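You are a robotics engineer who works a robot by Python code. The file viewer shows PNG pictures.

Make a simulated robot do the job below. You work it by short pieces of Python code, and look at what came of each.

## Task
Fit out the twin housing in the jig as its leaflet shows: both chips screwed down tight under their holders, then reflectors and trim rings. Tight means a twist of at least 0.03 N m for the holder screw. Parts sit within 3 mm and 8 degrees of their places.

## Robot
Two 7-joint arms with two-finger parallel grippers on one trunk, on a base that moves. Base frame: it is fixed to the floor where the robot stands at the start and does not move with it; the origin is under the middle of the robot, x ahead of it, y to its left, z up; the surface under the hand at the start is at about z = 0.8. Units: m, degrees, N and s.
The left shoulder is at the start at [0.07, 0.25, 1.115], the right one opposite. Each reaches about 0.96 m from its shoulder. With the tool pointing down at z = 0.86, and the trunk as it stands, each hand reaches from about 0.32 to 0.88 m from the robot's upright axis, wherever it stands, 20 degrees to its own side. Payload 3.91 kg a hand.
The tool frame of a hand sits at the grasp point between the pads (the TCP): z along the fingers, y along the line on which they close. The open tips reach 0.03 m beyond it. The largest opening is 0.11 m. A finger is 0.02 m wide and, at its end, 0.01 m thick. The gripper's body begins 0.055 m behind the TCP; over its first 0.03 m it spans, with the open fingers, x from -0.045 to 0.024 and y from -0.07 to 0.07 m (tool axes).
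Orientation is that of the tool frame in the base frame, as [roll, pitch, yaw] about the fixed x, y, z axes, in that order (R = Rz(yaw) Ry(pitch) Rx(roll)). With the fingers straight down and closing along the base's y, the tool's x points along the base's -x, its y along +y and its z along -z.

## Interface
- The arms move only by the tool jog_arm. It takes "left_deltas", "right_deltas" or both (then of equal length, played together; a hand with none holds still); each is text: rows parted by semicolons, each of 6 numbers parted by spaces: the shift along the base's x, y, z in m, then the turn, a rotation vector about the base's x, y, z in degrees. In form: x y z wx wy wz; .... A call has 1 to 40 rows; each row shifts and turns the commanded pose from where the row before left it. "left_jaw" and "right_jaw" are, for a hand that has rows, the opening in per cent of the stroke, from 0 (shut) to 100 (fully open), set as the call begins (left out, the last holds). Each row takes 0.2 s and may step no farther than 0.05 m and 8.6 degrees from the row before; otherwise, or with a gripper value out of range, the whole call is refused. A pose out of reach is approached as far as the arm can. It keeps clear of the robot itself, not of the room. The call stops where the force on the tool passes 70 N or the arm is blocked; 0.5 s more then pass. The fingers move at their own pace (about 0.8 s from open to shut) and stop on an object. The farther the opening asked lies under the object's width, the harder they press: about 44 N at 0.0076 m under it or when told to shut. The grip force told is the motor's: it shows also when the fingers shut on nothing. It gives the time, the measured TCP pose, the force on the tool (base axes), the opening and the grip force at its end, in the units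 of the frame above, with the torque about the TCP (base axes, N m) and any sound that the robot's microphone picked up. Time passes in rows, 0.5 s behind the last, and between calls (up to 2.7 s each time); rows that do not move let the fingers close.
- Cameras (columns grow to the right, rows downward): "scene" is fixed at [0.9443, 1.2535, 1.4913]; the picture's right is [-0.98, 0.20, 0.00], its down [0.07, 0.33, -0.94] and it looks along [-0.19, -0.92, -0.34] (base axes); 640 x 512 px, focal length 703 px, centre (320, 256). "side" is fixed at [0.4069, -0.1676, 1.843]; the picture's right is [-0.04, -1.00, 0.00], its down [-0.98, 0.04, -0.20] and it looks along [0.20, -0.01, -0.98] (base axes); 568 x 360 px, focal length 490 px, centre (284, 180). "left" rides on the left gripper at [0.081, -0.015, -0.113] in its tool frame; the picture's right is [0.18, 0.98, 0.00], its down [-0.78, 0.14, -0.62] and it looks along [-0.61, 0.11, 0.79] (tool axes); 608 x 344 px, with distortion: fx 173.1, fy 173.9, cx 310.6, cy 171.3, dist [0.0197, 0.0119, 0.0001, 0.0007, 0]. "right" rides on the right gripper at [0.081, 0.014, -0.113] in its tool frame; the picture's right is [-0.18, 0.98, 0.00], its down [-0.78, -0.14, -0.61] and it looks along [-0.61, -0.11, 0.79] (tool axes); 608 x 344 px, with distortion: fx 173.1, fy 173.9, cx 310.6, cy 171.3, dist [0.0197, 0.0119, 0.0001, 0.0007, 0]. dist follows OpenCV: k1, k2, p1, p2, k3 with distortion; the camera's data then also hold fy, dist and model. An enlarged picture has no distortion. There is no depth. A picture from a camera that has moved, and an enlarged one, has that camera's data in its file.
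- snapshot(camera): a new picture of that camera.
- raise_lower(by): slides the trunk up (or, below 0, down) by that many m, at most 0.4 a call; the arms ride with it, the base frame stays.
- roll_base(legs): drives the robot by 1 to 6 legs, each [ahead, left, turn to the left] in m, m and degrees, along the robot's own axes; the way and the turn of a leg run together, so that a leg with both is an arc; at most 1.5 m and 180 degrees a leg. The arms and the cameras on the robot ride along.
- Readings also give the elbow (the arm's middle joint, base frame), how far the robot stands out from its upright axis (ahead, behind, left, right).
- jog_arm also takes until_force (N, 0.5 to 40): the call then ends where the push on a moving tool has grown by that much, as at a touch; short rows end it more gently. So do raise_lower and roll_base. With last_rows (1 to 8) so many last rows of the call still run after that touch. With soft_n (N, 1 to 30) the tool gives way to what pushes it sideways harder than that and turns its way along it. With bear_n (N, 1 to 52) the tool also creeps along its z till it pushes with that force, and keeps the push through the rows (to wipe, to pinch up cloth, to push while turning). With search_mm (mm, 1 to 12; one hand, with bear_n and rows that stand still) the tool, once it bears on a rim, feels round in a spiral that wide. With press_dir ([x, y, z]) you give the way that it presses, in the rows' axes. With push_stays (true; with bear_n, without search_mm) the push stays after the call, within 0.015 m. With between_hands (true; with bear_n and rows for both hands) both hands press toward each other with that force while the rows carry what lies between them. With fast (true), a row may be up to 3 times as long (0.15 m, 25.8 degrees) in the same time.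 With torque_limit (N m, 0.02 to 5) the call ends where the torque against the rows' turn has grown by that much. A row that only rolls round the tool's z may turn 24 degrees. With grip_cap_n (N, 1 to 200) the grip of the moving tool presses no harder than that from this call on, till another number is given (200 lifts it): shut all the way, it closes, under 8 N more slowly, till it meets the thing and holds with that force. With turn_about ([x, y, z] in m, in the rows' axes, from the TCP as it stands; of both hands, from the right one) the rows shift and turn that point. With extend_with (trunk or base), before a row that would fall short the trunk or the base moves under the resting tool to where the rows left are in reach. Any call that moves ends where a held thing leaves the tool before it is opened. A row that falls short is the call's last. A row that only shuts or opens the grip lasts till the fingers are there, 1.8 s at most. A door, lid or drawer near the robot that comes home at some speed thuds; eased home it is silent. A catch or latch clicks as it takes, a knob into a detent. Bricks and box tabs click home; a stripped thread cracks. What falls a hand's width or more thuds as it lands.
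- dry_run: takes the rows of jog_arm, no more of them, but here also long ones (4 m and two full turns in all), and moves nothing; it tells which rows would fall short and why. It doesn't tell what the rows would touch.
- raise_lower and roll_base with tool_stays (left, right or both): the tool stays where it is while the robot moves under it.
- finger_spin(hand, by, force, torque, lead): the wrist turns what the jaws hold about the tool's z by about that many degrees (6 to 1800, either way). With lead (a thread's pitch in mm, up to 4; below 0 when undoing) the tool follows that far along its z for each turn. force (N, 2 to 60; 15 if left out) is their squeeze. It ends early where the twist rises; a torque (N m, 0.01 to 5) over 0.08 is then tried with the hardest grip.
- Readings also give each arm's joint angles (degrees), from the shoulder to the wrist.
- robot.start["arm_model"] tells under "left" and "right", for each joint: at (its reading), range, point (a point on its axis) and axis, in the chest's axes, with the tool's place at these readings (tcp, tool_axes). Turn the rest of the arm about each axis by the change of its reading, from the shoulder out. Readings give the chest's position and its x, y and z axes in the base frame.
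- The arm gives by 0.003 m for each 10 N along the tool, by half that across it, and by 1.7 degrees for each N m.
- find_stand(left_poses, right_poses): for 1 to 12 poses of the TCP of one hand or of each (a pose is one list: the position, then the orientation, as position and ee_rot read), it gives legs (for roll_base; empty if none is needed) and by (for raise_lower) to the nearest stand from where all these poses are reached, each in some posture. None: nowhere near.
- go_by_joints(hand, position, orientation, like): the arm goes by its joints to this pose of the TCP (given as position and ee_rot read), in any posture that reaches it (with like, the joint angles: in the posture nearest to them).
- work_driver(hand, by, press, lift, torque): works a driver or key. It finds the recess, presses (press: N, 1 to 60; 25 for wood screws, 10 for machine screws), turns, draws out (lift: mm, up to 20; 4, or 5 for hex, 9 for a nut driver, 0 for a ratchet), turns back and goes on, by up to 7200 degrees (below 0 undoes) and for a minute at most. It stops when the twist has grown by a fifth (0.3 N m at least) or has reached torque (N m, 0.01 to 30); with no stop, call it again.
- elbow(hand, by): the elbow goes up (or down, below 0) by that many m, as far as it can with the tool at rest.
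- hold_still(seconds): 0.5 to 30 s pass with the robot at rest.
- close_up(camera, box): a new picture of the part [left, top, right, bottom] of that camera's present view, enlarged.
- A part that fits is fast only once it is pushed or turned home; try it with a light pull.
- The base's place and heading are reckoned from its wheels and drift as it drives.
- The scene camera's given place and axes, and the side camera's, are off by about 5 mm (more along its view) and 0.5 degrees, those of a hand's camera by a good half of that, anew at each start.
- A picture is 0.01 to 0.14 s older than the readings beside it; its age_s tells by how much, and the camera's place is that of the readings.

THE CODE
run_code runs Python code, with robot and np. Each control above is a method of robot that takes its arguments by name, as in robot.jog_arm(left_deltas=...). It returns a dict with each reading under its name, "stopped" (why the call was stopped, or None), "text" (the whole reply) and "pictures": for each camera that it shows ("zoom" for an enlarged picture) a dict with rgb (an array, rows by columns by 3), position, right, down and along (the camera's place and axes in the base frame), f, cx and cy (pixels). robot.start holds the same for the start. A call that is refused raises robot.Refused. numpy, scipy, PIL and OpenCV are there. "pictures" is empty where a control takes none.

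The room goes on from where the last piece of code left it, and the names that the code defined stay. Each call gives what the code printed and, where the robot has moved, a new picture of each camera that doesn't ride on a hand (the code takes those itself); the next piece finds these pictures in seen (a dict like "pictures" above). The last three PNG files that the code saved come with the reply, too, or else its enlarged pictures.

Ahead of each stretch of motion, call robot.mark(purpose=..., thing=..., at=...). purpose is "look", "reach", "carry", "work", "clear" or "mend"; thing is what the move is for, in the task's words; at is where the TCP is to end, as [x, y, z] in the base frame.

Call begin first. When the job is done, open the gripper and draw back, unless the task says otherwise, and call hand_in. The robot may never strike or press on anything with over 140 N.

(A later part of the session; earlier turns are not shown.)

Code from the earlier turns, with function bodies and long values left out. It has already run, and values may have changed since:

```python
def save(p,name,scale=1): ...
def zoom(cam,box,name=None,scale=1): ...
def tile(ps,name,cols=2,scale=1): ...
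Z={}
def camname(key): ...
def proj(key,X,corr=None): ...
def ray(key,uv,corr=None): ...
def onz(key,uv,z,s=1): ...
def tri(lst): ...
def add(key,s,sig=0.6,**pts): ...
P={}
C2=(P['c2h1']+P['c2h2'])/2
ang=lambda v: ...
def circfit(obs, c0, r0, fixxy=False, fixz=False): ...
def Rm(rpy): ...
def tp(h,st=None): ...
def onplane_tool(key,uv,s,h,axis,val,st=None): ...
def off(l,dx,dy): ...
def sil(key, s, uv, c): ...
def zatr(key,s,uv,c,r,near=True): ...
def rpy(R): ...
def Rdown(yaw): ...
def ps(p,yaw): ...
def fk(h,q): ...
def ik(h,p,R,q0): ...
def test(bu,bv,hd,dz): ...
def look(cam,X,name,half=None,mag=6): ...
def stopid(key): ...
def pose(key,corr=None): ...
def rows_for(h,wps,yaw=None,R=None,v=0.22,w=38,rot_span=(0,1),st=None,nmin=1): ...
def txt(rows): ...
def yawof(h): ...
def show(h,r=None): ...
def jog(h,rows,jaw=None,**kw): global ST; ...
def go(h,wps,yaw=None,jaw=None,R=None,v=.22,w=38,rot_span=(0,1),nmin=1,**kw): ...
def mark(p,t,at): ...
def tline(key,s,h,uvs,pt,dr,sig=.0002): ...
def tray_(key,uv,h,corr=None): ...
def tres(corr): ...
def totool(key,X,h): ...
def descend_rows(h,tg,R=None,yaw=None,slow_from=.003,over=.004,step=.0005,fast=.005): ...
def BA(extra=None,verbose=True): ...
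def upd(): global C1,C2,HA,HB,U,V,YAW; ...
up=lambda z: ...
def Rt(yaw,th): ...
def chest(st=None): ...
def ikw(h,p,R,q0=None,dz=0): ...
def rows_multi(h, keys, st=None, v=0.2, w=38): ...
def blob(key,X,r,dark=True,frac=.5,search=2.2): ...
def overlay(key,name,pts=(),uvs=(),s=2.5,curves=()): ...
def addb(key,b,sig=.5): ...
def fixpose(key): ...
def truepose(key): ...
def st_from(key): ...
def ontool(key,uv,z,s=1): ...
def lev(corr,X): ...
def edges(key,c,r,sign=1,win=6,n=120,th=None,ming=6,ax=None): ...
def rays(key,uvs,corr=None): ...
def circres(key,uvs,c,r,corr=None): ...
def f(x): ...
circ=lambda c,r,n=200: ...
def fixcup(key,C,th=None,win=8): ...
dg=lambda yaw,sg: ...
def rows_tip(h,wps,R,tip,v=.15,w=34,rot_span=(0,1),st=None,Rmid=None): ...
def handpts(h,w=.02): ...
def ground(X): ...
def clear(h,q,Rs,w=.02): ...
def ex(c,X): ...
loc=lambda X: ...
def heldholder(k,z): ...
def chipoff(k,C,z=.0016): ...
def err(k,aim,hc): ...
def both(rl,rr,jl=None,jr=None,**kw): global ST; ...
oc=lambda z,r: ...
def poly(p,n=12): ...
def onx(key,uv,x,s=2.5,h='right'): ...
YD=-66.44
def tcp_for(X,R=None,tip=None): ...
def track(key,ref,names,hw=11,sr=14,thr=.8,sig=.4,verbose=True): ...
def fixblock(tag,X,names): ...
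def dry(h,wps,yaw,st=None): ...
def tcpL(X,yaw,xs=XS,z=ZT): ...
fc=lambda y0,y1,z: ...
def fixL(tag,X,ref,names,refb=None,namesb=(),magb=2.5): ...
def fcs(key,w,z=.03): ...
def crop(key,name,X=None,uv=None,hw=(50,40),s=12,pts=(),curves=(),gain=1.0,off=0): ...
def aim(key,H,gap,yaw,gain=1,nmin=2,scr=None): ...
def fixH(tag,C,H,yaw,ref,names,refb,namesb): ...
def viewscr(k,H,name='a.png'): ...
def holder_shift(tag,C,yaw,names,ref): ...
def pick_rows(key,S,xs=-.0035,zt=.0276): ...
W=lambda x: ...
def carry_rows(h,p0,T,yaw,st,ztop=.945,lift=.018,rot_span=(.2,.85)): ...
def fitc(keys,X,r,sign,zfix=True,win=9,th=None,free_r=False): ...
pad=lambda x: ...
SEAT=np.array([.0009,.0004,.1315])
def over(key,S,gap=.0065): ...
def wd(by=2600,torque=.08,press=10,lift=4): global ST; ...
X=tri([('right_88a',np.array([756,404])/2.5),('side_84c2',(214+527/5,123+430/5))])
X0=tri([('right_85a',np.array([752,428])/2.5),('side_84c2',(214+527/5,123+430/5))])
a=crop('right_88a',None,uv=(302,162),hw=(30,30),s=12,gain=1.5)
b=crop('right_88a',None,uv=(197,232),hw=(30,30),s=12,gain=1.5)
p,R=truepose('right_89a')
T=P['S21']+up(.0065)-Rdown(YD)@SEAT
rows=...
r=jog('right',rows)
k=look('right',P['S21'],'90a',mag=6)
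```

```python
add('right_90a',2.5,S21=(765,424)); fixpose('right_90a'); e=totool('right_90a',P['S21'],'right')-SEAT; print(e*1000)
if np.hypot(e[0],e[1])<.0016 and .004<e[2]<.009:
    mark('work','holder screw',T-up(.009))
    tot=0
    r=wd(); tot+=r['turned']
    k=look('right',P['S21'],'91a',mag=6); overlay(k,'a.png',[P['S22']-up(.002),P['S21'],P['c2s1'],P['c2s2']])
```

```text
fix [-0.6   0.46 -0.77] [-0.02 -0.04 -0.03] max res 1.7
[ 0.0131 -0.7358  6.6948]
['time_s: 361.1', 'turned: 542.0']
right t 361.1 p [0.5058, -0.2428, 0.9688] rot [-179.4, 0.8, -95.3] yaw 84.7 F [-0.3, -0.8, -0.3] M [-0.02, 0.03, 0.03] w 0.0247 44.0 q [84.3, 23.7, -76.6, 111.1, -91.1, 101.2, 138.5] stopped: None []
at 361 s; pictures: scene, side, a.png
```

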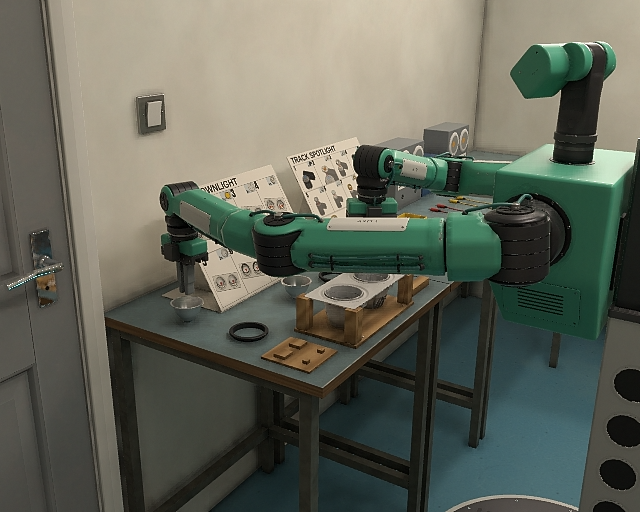

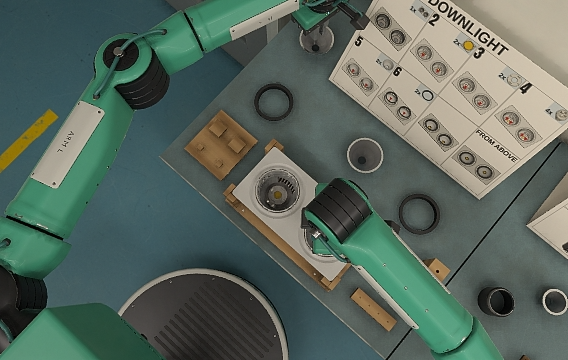

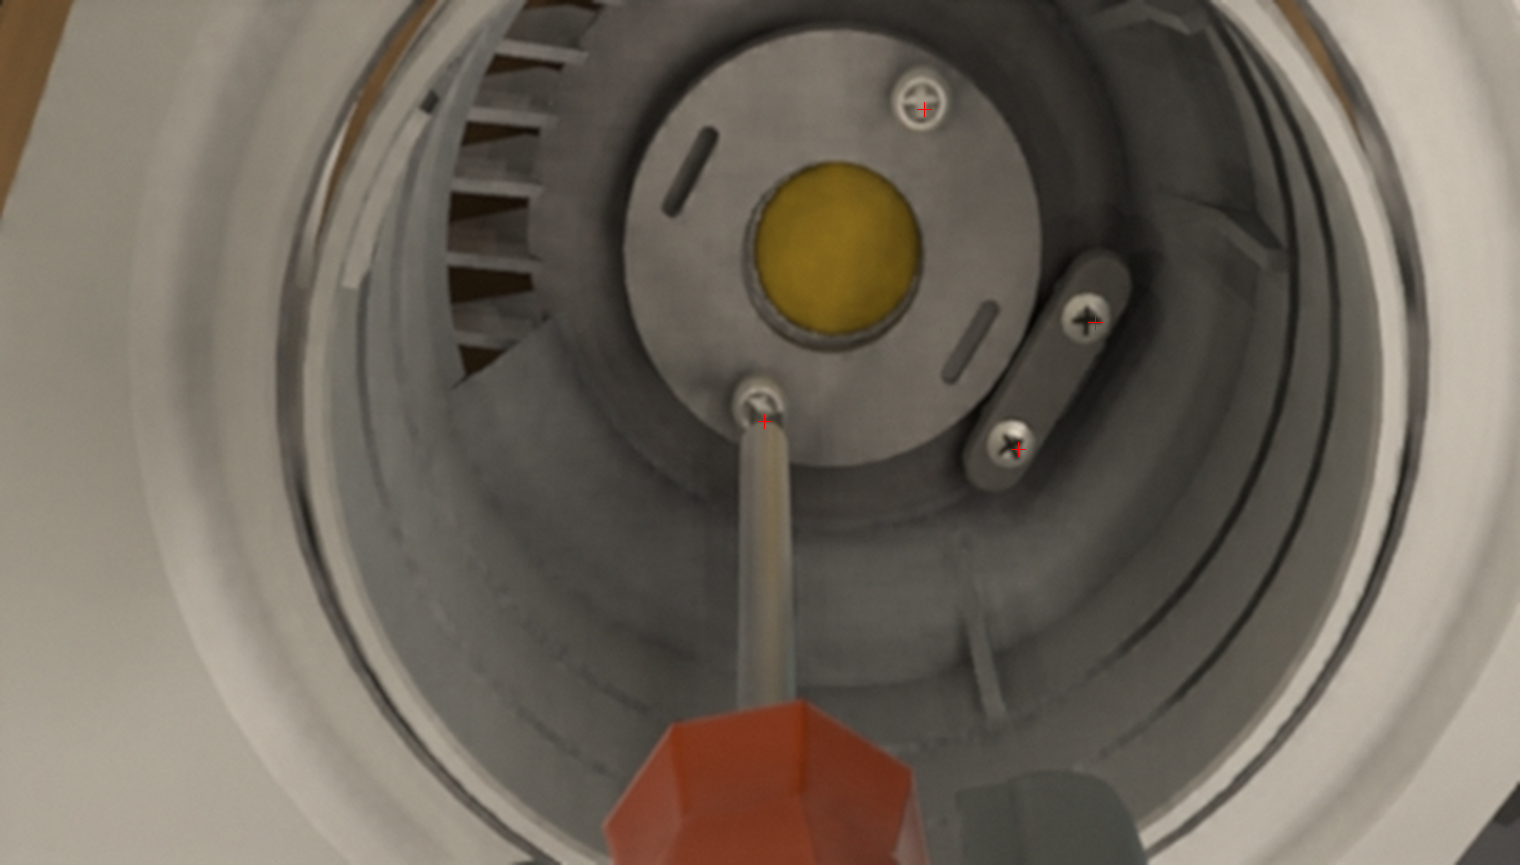

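```python
r=wd(); tot+=r['turned']
k=look('right',P['S21'],'92a',mag=6); overlay(k,'a.png',[P['S22']-up(.002),P['S21'],P['c2s1'],P['c2s2']]); print(tot)
```

```text
['time_s: 411.4', 'turned: 850.0', 'stopped: the twist has grown']
right t 411.4 p [0.507, -0.2445, 0.9615] rot [-179.4, 0.7, -27.7] yaw 152.3 F [-0.4, 0.8, -0.7] M [0.02, 0.01, -0.03] w 0.0247 44.1 q [82.9, 23.6, -78.2, 110.5, -92.3, 100.3, 70.3] stopped: the twist has grown []
1392.0
at 411 s; pictures: scene, side, a.png
```

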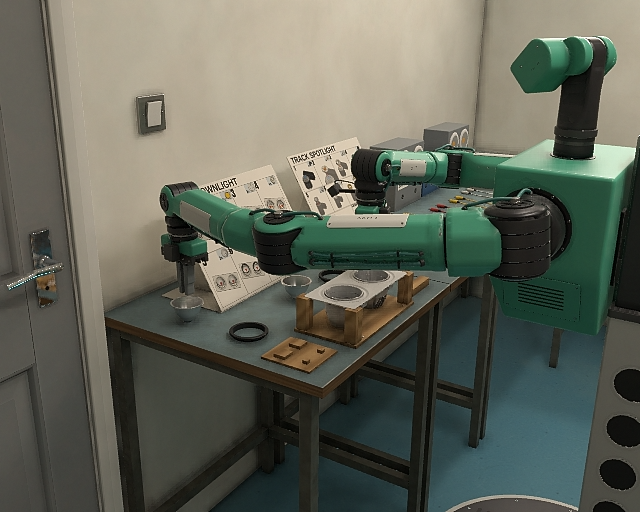

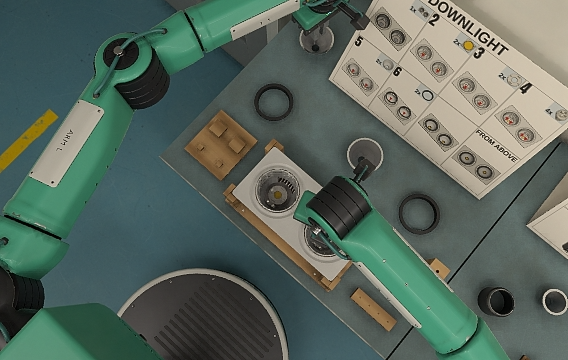

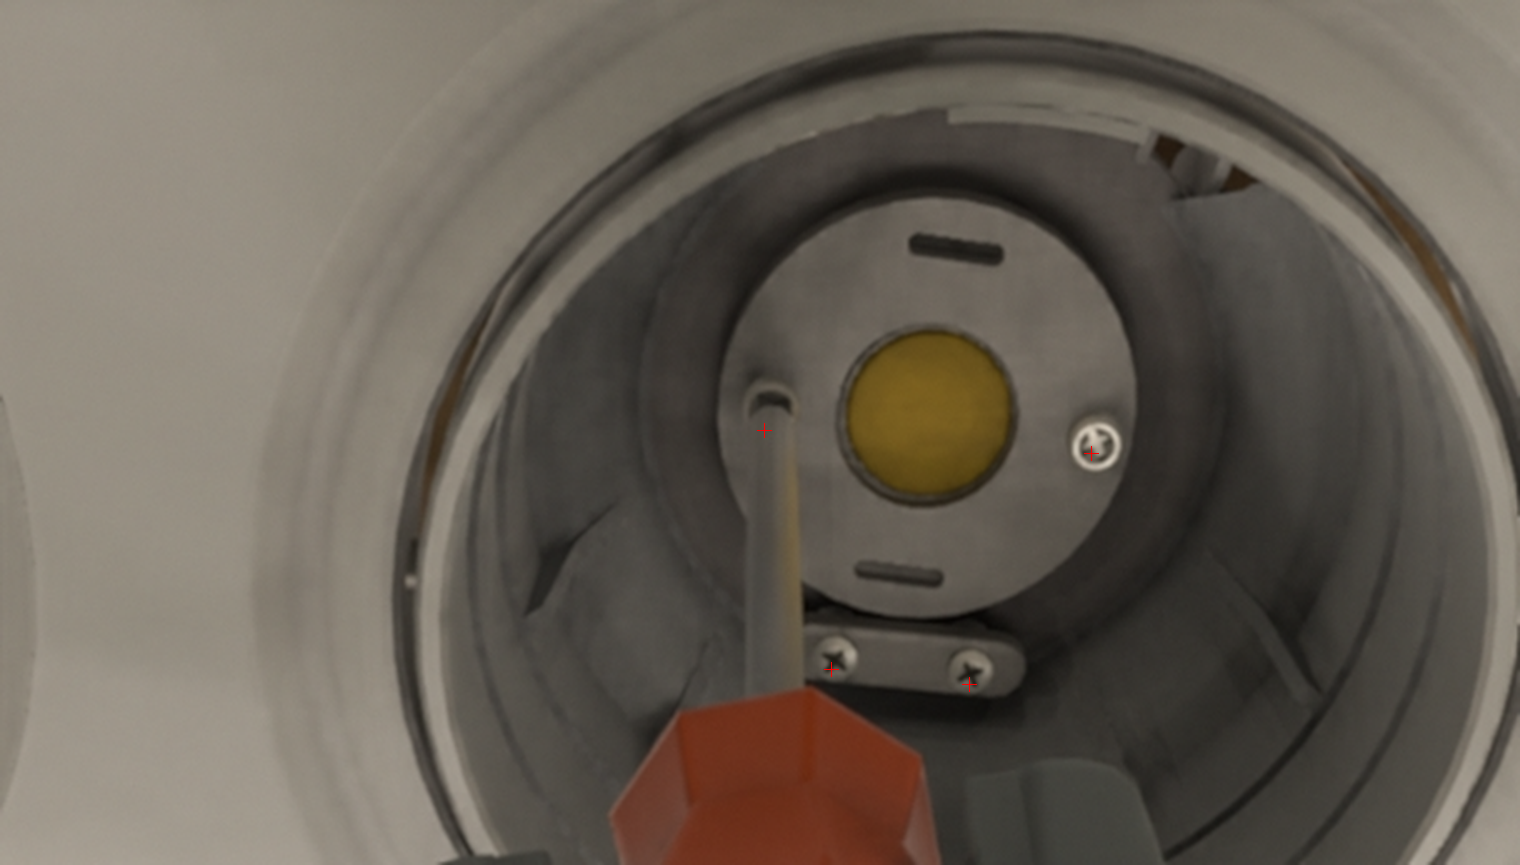

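```python
P['T22']=P['S22']-up(.002); P['T21']=P['S21']-up(.002)
add('right_92a',2.5,c2s1=(835,660),c2s2=(971,672),T22=(1097,446)); fixpose('right_92a')
p,R=truepose('right_92a'); print('seat now',(p+R@SEAT-P['S21'])*1000)
Y2=-156.44
T=P['S12']+up(.0065)-Rdown(Y2)@SEAT
mark('reach','holder screw',T)
d=(T-p)*[1,1,0]
rows=np.r_[[[0,0,.003,0,0,0],[0,0,.006,0,0,0]],rows_for('right',[np.r_[p[:2],1.0],np.r_[(p+d*.1)[:2],1.032],np.r_[(p+d*.5)[:2],1.045],np.r_[(p+d*.9)[:2],1.032],np.r_[T[:2],1.0],T],yaw=Y2,v=.18,st={'right_position':p+up(.009),'right_ee_rot':rpy(R)})]
print((p+np.cumsum(rows[:,:3],0)).round(3)); dd=robot.dry_run(right_deltas=txt(rows))['text']; print(dd[:200])
if dd.startswith('every'):
    r=jog('right',rows)
    k=look('right',P['S12'],'93a',mag=6); overlay(k,'a.png',[P['S12'],P['S11'],P['c1s1'],P['c1s2']])
    k=look('side',C2,'93',mag=6); crop(k,'c.png',X=C2,hw=(70,59),s=6,pts=[P['T21'],P['T22']])
```

```text
fix [-0.3   0.72 -0.09] [-0.06 -0.   -0.04] max res 2.1
seat now [-1.5692  0.4729 -5.0961]
[[ 0.507 -0.244  0.964]
 [ 0.507 -0.244  0.97 ]
 [ 0.507 -0.244  0.984]
 [ 0.507 -0.244  1.004]
 [ 0.512 -0.238  1.03 ]
 [ 0.528 -0.221  1.042]
 [ 0.55  -0.197  1.043]
 [ 0.568 -0.179  1.032]
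 [ 0.574 -0.172  1.007]
 [ 0.574 -0.172  0.986]
 [ 0.574 -0.172  0.973]]
every row is in reach
right t 414.7 p [0.5735, -0.1736, 0.9721] rot [-180.0, -0.1, 23.2] yaw -156.8 F [0.2, -0.1, -0.2] M [0.02, -0.02, -0.02] w 0.0247 43.9 q [90.2, 10.1, -84.5, 100.6, -89.3, 95.3, 23.8] stopped: None []
crop origin 214 123 s 6
at 415 s; pictures: scene, side, a.png, c.png
```

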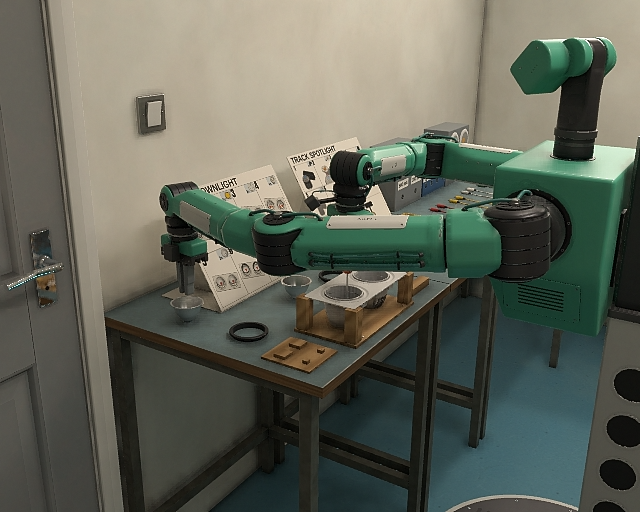

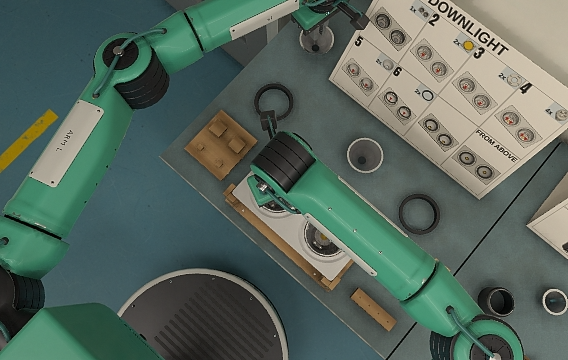

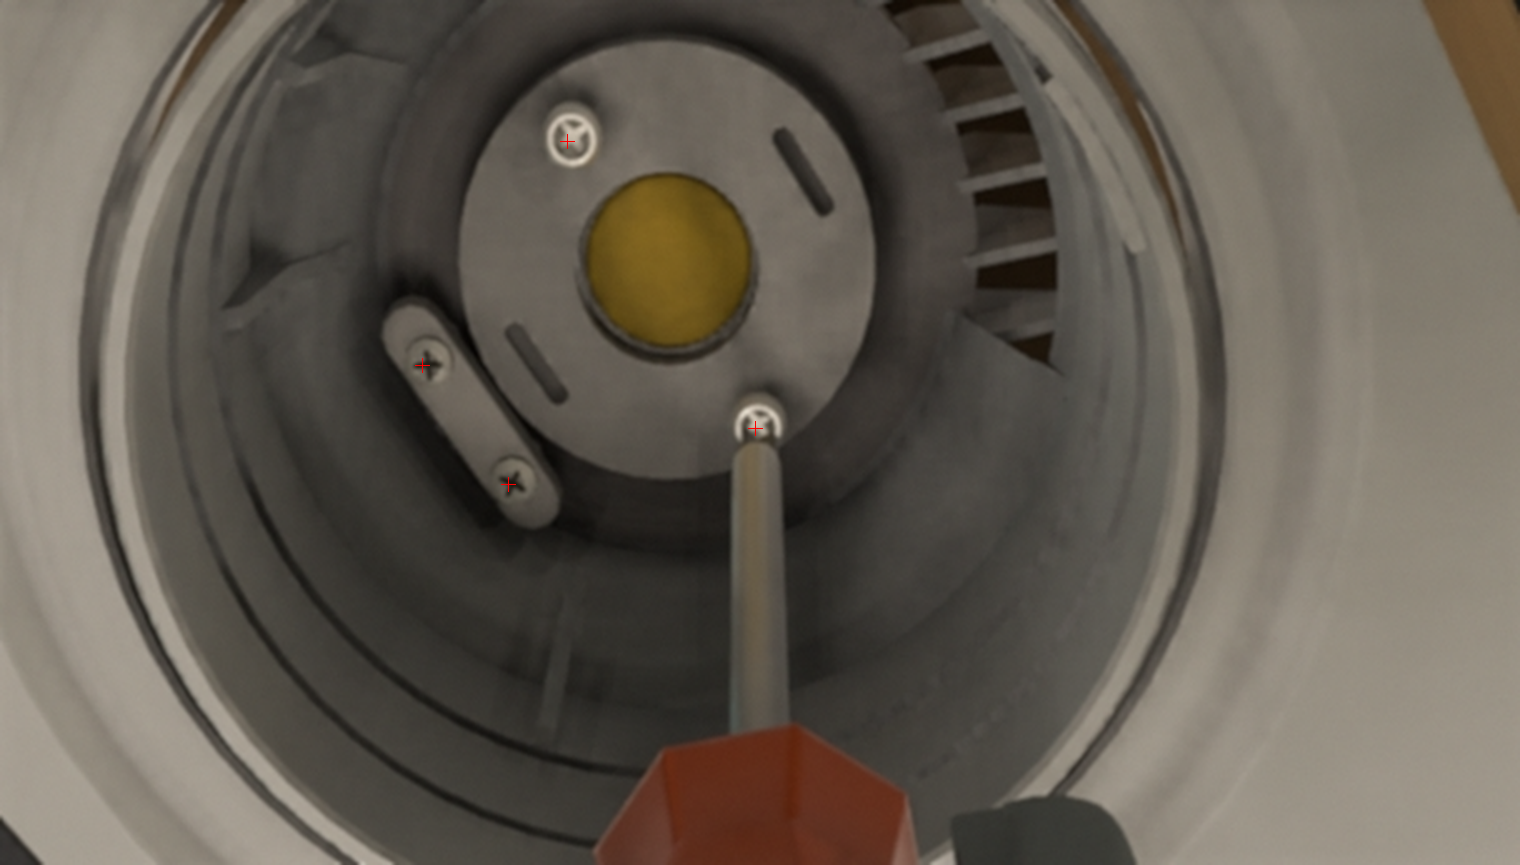

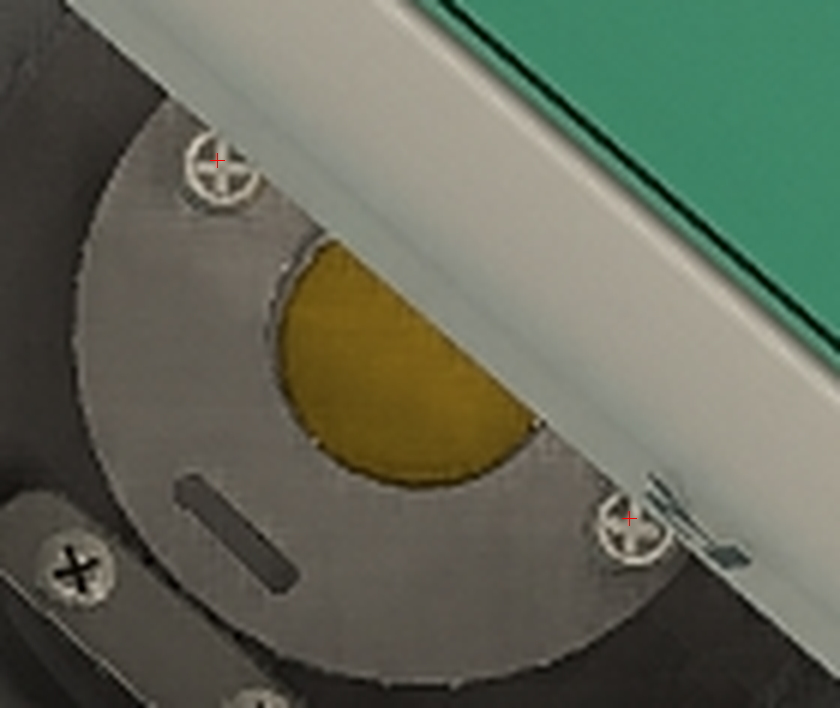

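```python
add('right_93a',2.5,c1s1=(427,364),c1s2=(513,483),S11=(572,138),S12=(758,425)); fixpose('right_93a'); e=totool('right_93a',P['S12'],'right')-SEAT; print(e*1000)
if np.hypot(e[0],e[1])<.0016 and .004<e[2]<.009:
    mark('work','holder screw',T-up(.011))
    r=wd(); tot=r['turned']
    k=look('right',P['S12'],'94a',mag=6); overlay(k,'a.png',[P['S12'],P['S11'],P['c1s1'],P['c1s2']])
```

```text
fix [-0.28  0.21 -0.08] [-0.01 -0.02  0.01] max res 1.1
[0.6031 0.1489 6.4232]
['time_s: 479.1', 'turned: 442.0']
right t 479.1 p [0.5752, -0.1736, 0.9693] rot [-179.7, 1.1, -96.5] yaw 83.5 F [-0.4, 0.8, -0.6] M [0.0, -0.01, 0.02] w 0.0247 44.5 q [86.9, 10.2, -81.5, 100.7, -91.5, 97.4, 143.3] stopped: None []
at 479 s; pictures: scene, side, a.png
```

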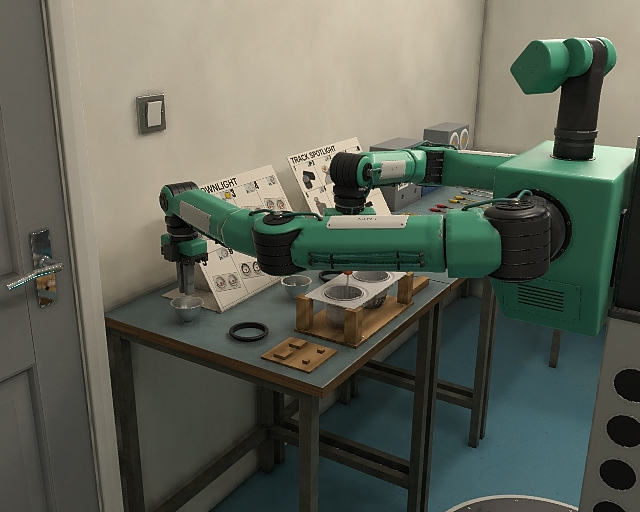

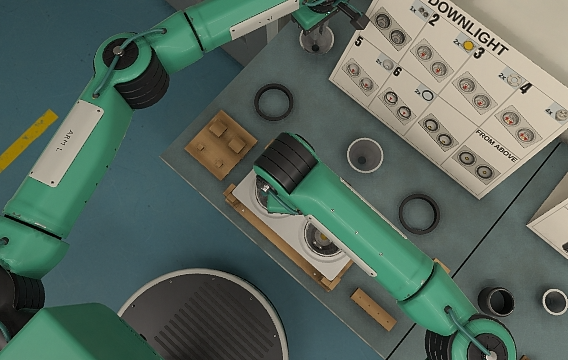

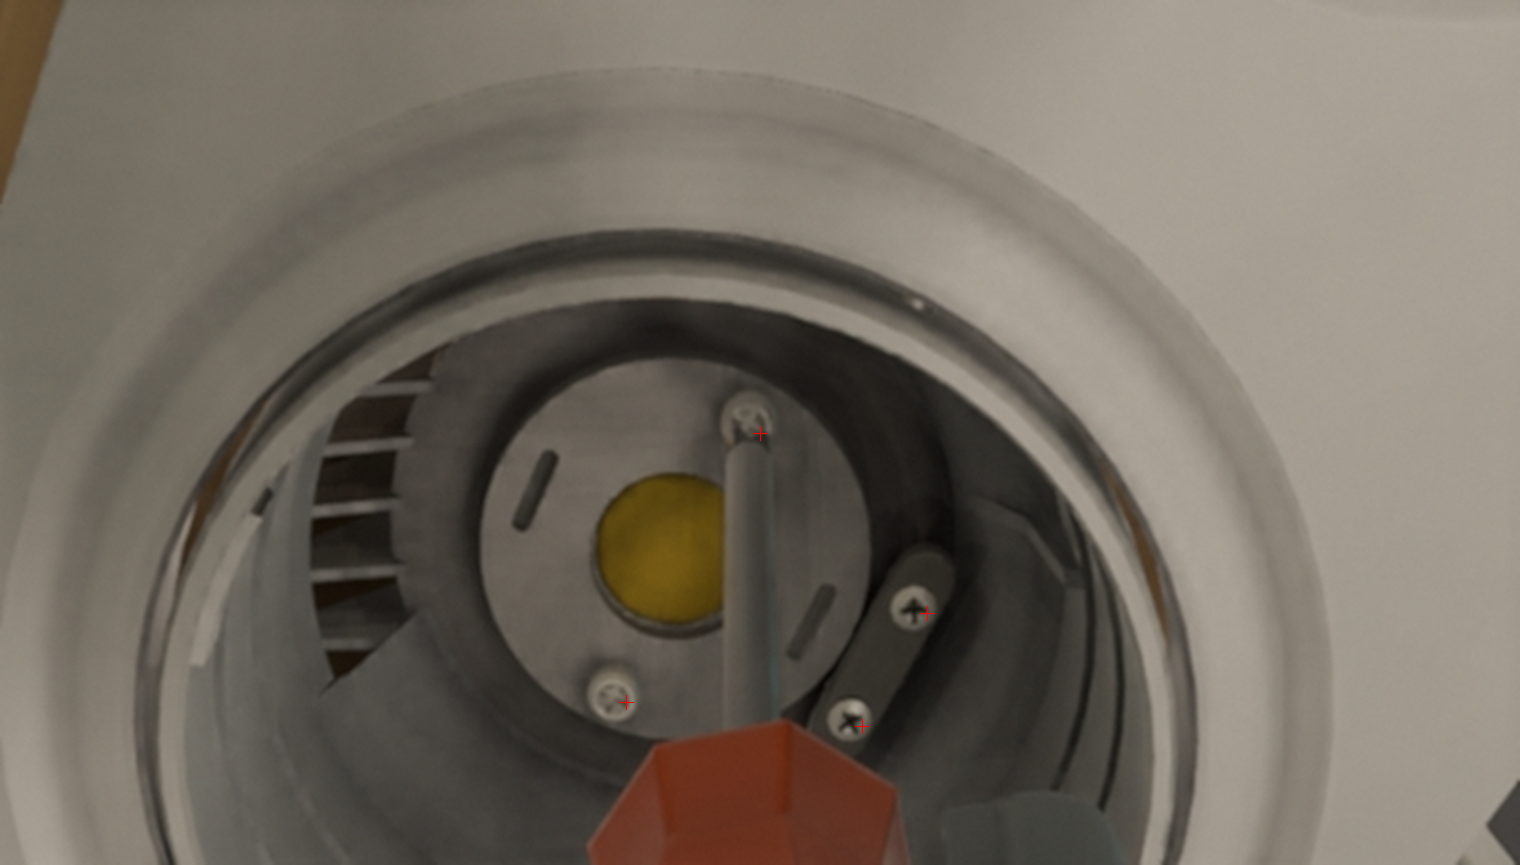

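```python
r=wd(); tot+=r['turned']
k=look('right',P['S12'],'95a',mag=6); overlay(k,'a.png',[P['S12'],P['S11'],P['c1s1'],P['c1s2']]); print(tot)
```

```text
['time_s: 526.2', 'turned: 862.0', 'stopped: the twist has grown']
right t 526.2 p [0.5742, -0.1726, 0.961] rot [-179.5, 0.7, -49.1] yaw 130.9 F [0.5, 0.2, -1.0] M [-0.03, -0.05, 0.03] w 0.0247 43.9 q [85.7, 9.9, -81.4, 100.5, -92.4, 98.0, 95.7] stopped: the twist has grown []
1304.0
at 527 s; pictures: scene, side, a.png
```

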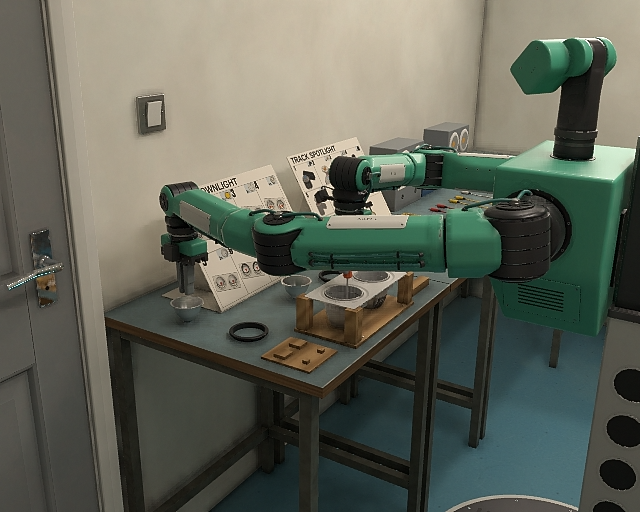

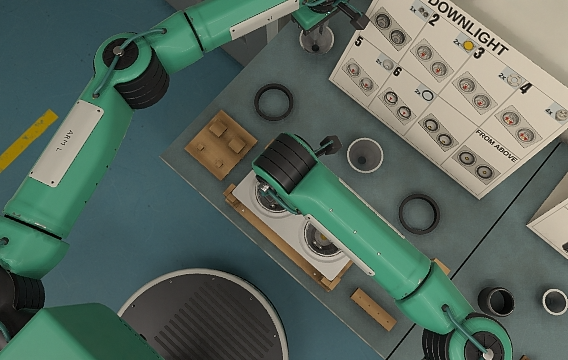

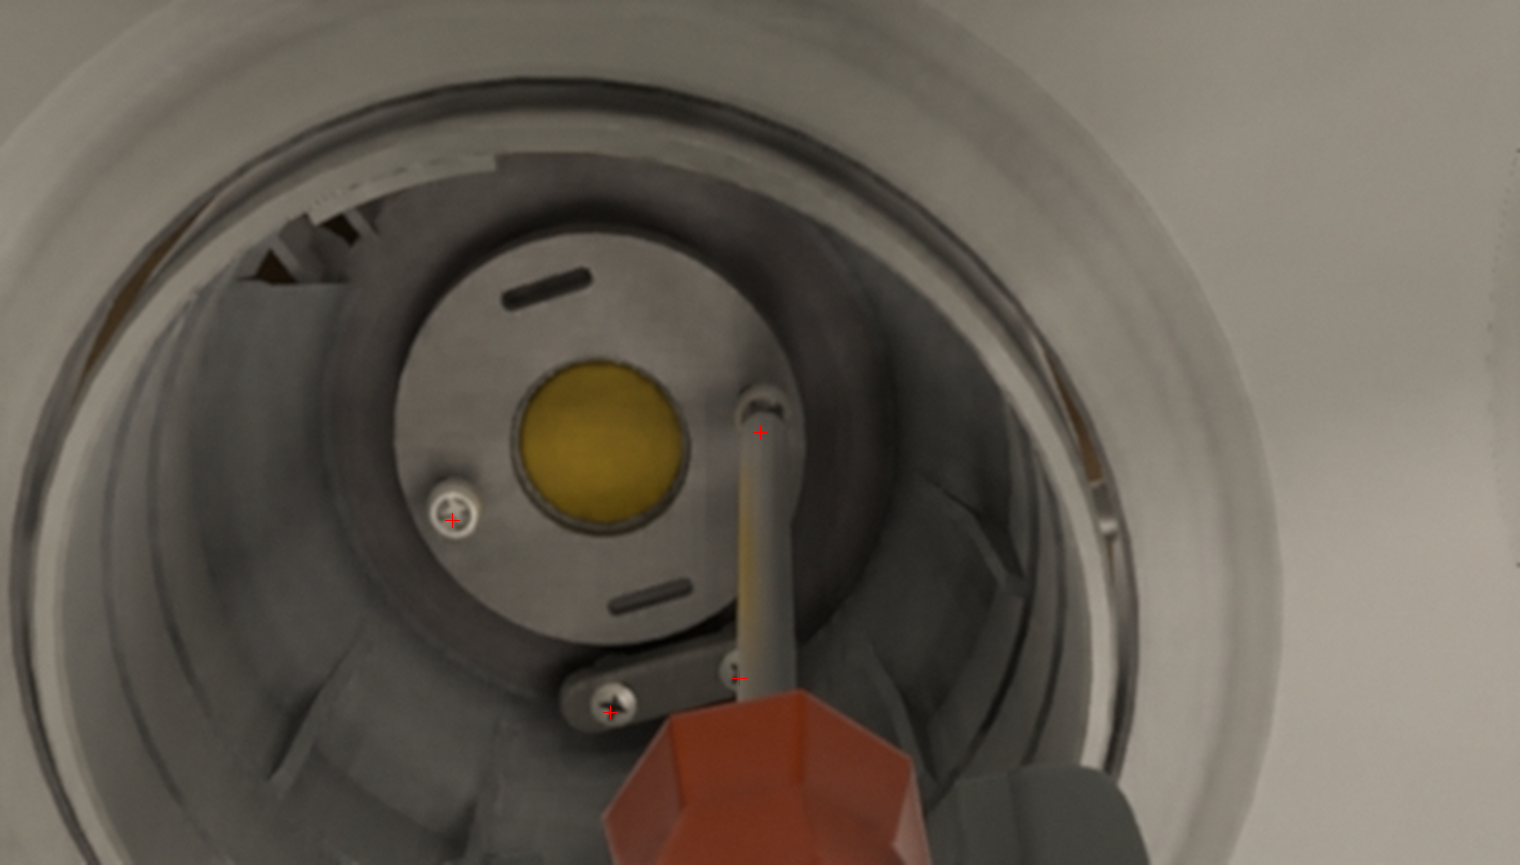

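```python
add('right_95a',2.5,c1s1=(612,705),S11=(454,514)); fixpose('right_95a')
p,R=truepose('right_95a'); print('seat now',(p+R@SEAT-P['S12'])*1000)
T=P['S11']+up(.0065)-Rdown(Y2)@SEAT
mark('reach','holder screw',T)
rows=np.r_[[[0,0,.003,0,0,0],[0,0,.005,0,0,0]],rows_for('right',[p+up(.014)+(T-p)*[.3,.3,0],T+up(.002)-(T-p)*[.2,.2,0],T],yaw=Y2,w=42,st={'right_position':p+up(.008),'right_ee_rot':rpy(R)})]
r=jog('right',rows)
k=look('right',P['S11'],'96a',mag=6); P['T12']=P['S12']-up(.002); overlay(k,'a.png',[P['T12'],P['S11'],P['c1s1'],P['c1s2']])
```

```text
fix [-0.09  0.52  0.04] [-0.04 -0.01  0.  ] max res 0.6
seat now [-1.0973  0.8751 -3.7748]
right t 530.1 p [0.5952, -0.1504, 0.9725] rot [-179.7, -0.3, 23.5] yaw -156.5 F [0.6, 0.2, 0.0] M [-0.01, 0.0, -0.01] w 0.0247 45.2 q [87.6, 5.6, -82.0, 96.7, -91.6, 97.6, 23.9] stopped: None []
at 530 s; pictures: scene, side, a.png
```

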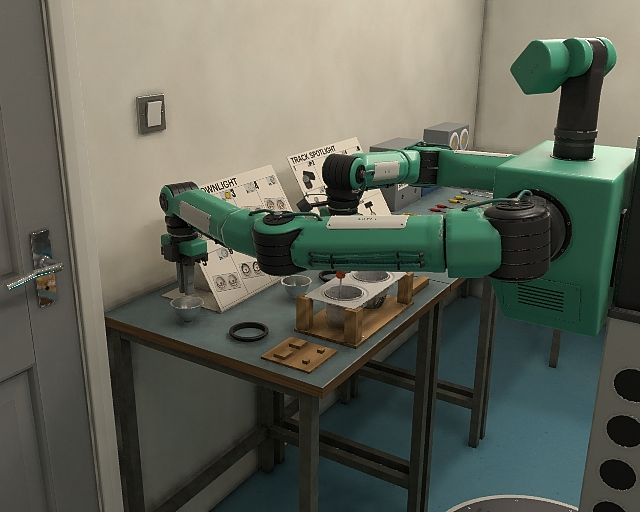

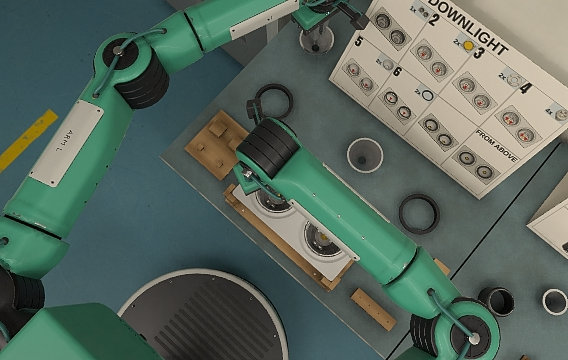

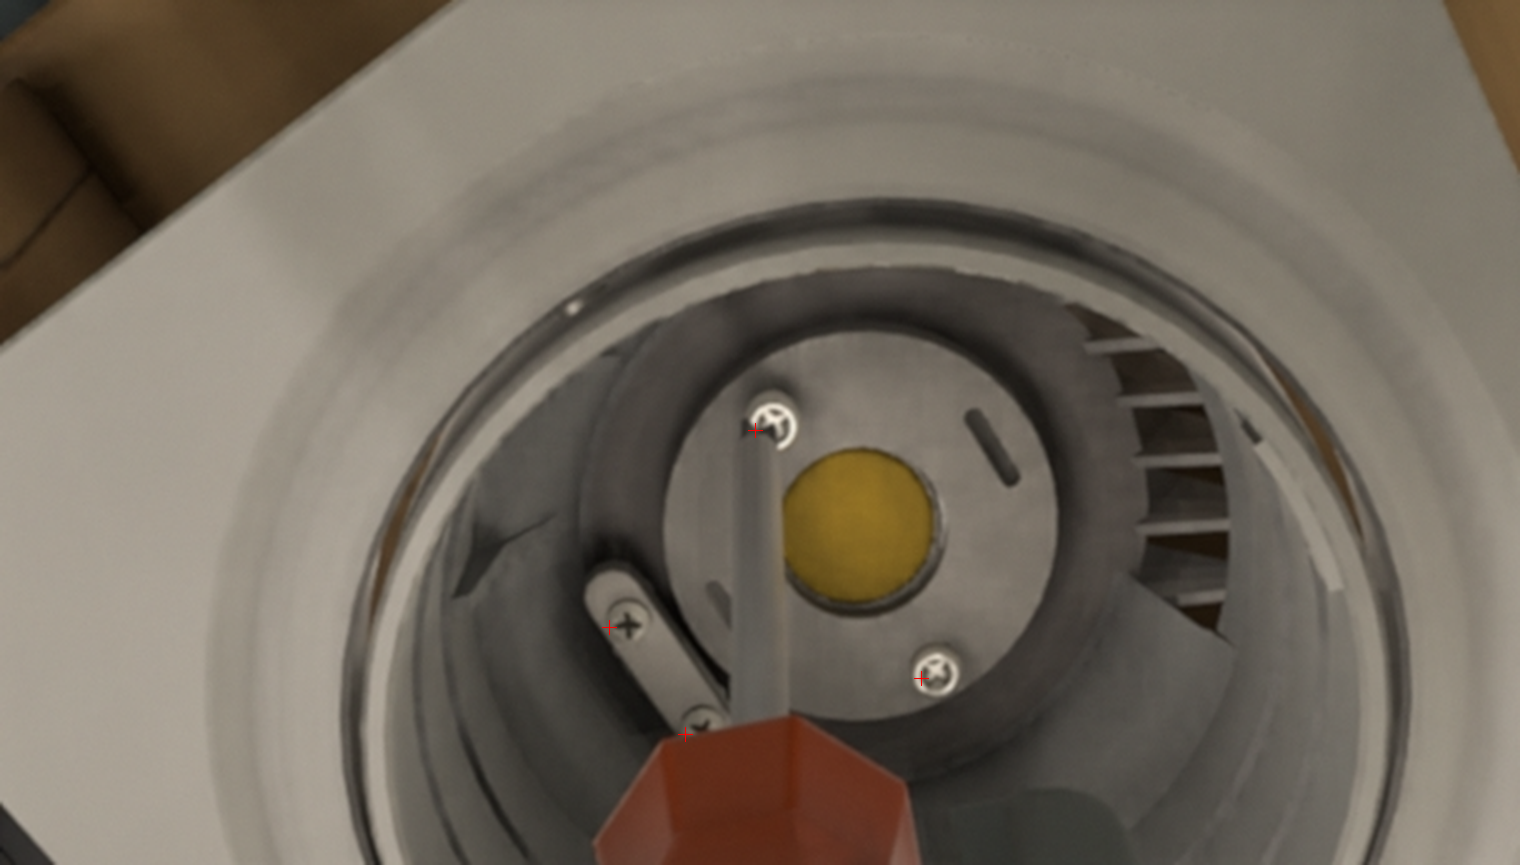

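```python
add('right_96a',2.5,c1s1=(627,624),S11=(773,425),T12=(936,675)); fixpose('right_96a'); e=totool('right_96a',P['S11'],'right')-SEAT; print(e*1000)
mark('work','holder screw',T-up(.011))
if np.hypot(e[0],e[1])>.0012:
    R=truepose('right_96a')[1]; d=R@np.array([e[0],e[1],0])*.85; r=jog('right',np.array([np.r_[d[:2],0,0,0,0]]))
    k=look('right',P['S11'],'97a',mag=6); track(k,'right_96a',['c1s1','T12']); fixpose(k); e=totool(k,P['S11'],'right')-SEAT; print(e*1000)
if np.hypot(e[0],e[1])<.0014 and .004<e[2]<.009:
    r=wd(); tot=r['turned']
    k=look('right',P['S11'],'98a',mag=6); overlay(k,'a.png',[P['T12'],P['S11'],P['c1s1'],P['c1s2']])
```

```text
fix [-1.23  0.33  0.02] [-0.02 -0.08 -0.03] max res 0.8
[0.115  1.3208 4.9097]
right t 530.6 p [0.5954, -0.1516, 0.9718] rot [-179.7, -0.3, 23.5] yaw -156.5 F [0.3, -0.6, -0.6] M [0.0, 0.01, 0.01] w 0.0247 44.1 q [87.6, 5.7, -82.0, 96.6, -91.6, 97.6, 23.8] stopped: None []
right_97a {'c1s1': (0.97, [9.4, 2.1]), 'T12': (0.93, [8.3, 2.3])}
fix [-1.67 -0.23 -0.58] [ 0.03 -0.11 -0.05] max res 1.1
[-0.1114 -0.2255  5.7207]
['time_s: 605.6', 'turned: 90.0']
right t 605.6 p [0.5957, -0.153, 0.9683] rot [-179.7, 1.5, -95.1] yaw 84.9 F [0.1, 0.3, -0.6] M [0.02, 0.0, -0.01] w 0.0247 44.0 q [88.4, 6.4, -83.3, 96.8, -90.4, 95.3, 141.8] stopped: None []
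at 606 s; pictures: scene, side, a.png
```

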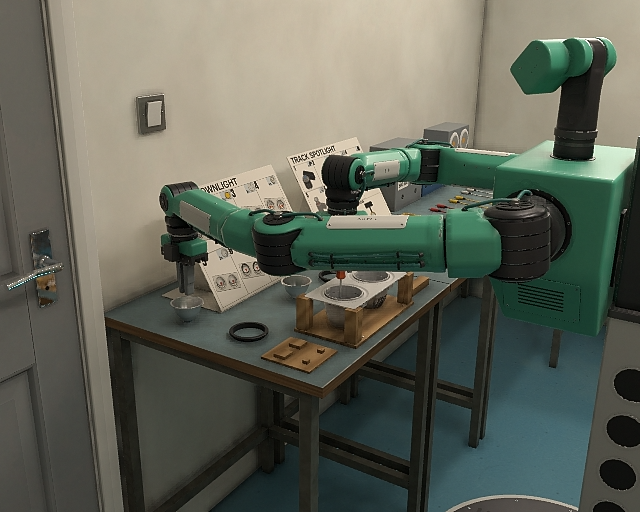

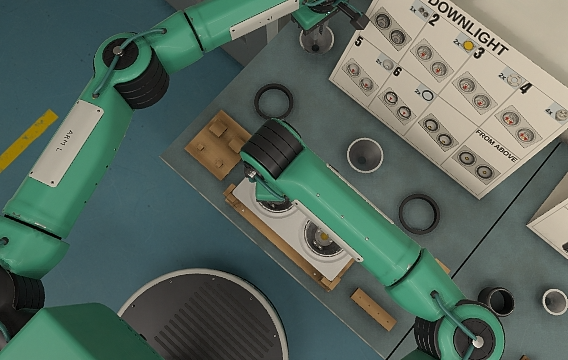

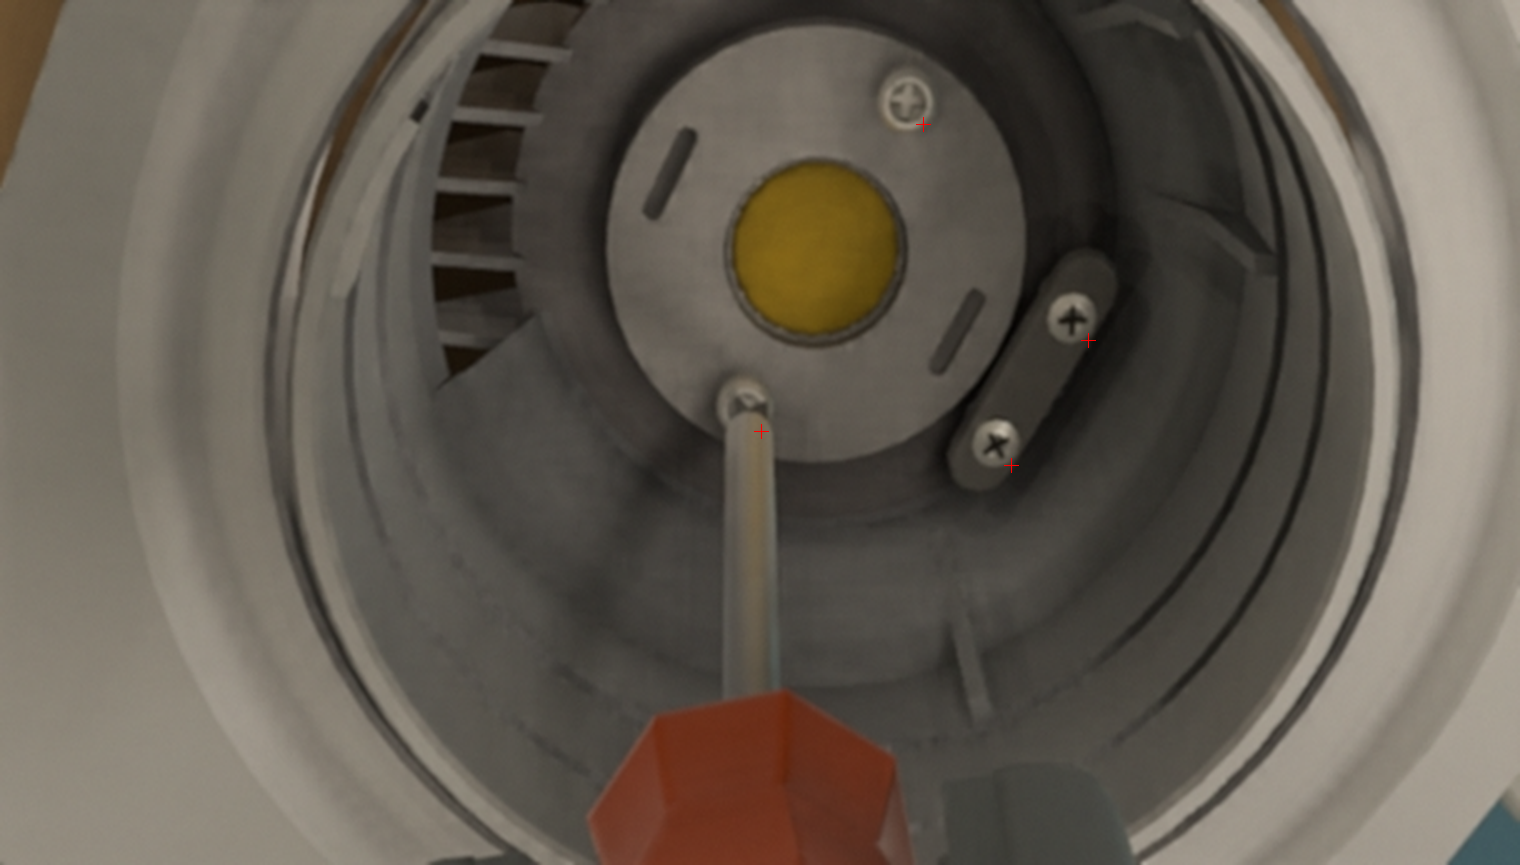

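```python
add('right_98a',2.5,c1s1=(996,443),c1s2=(1072,319),T12=(907,102)); fixpose('right_98a'); print((totool('right_98a',P['S11'],'right')-SEAT)*1000)
r=wd(); tot+=r['turned']
k=look('right',P['S11'],'99a',mag=6); overlay(k,'a.png',[P['T12'],P['S11'],P['c1s1'],P['c1s2']]); print(tot)
```

```text
fix [1.14 1.5  0.15] [-0.11  0.08  0.03] max res 1.0
[ 0.5    -0.4583  2.9801]
['time_s: 658.0', 'turned: 766.0']
right t 658.0 p [0.5973, -0.1512, 0.9687] rot [180.0, 1.1, -86.7] yaw 93.3 F [-0.8, -0.3, -1.3] M [-0.02, 0.02, 0.02] w 0.0247 44.0 q [89.0, 6.0, -84.0, 96.3, -89.8, 95.1, 133.6] stopped: None []
856.0
at 658 s; pictures: scene, side, a.png
```

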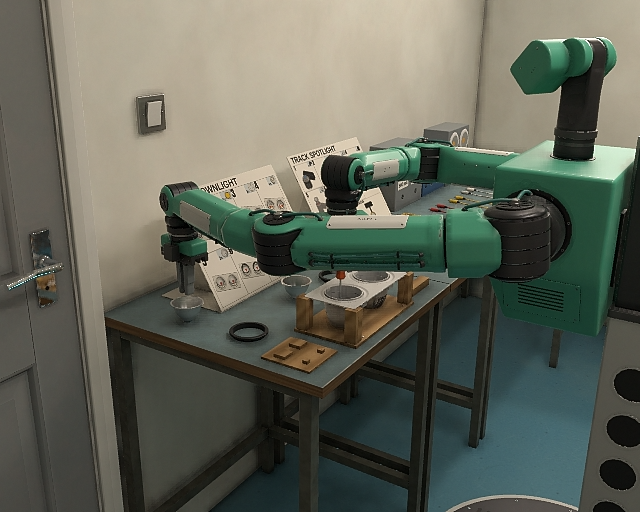

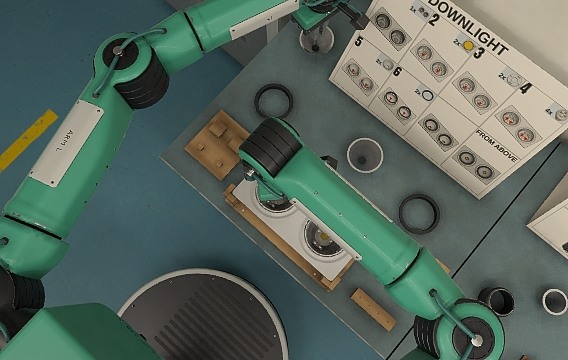

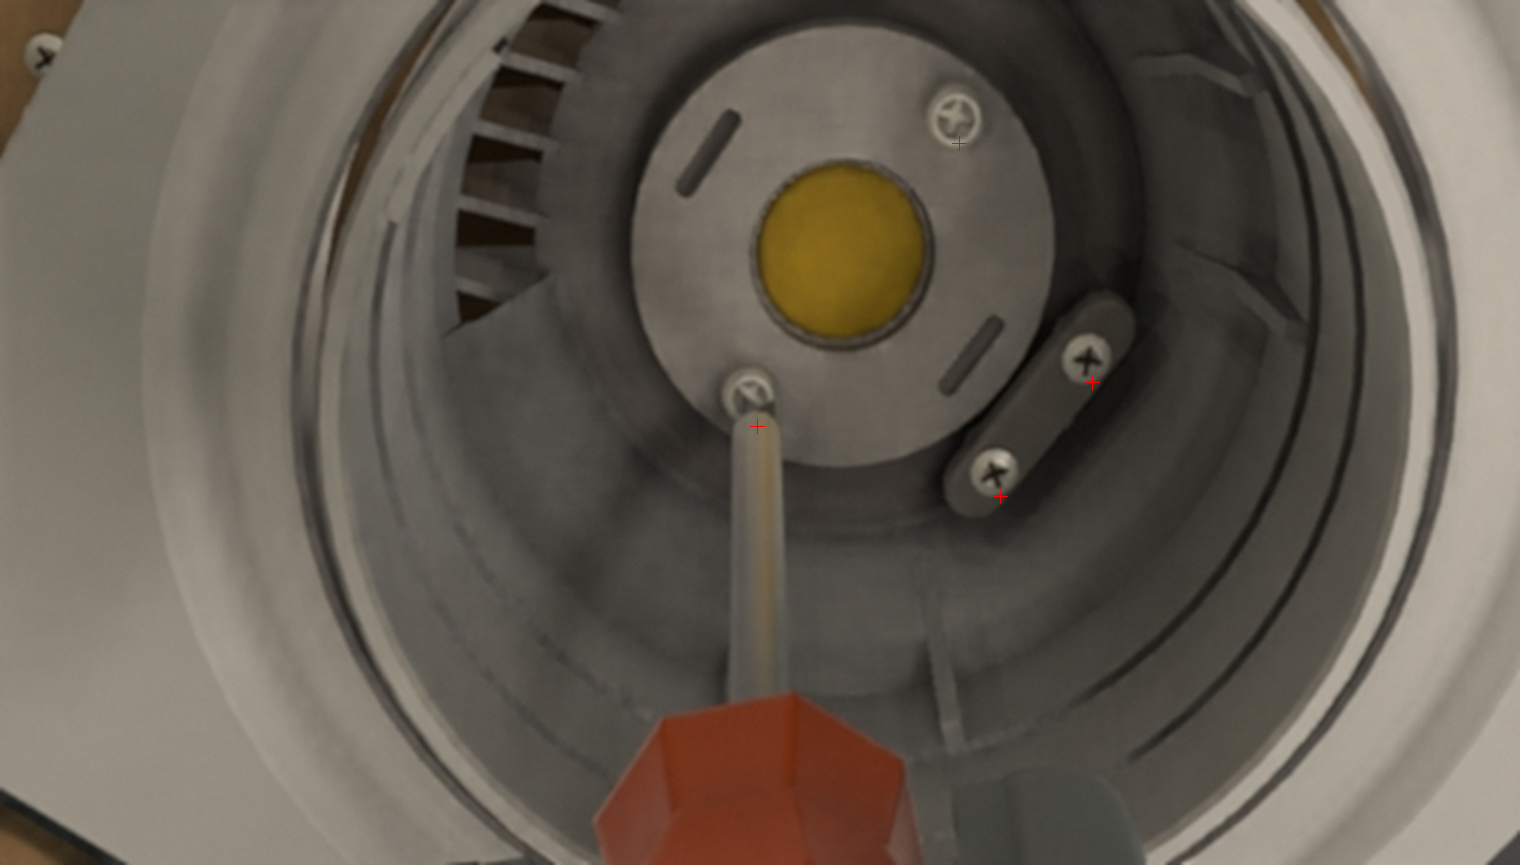

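```python
r=wd(); tot+=r['turned']
k=look('right',P['S11'],'100a',mag=6); overlay(k,'a.png',[P['T12'],P['S11'],P['c1s1'],P['c1s2']]); print(tot)
```

```text
['time_s: 684.8', 'turned: 371.0', 'stopped: the twist has grown']
right t 684.8 p [0.5968, -0.1526, 0.9615] rot [179.9, 0.6, 69.1] yaw -110.9 F [-0.6, -0.5, 0.2] M [-0.03, 0.03, -0.02] w 0.0247 43.9 q [89.2, 5.4, -85.1, 96.3, -90.8, 95.5, -21.7] stopped: the twist has grown []
1227.0
at 685 s; pictures: scene, side, a.png
```

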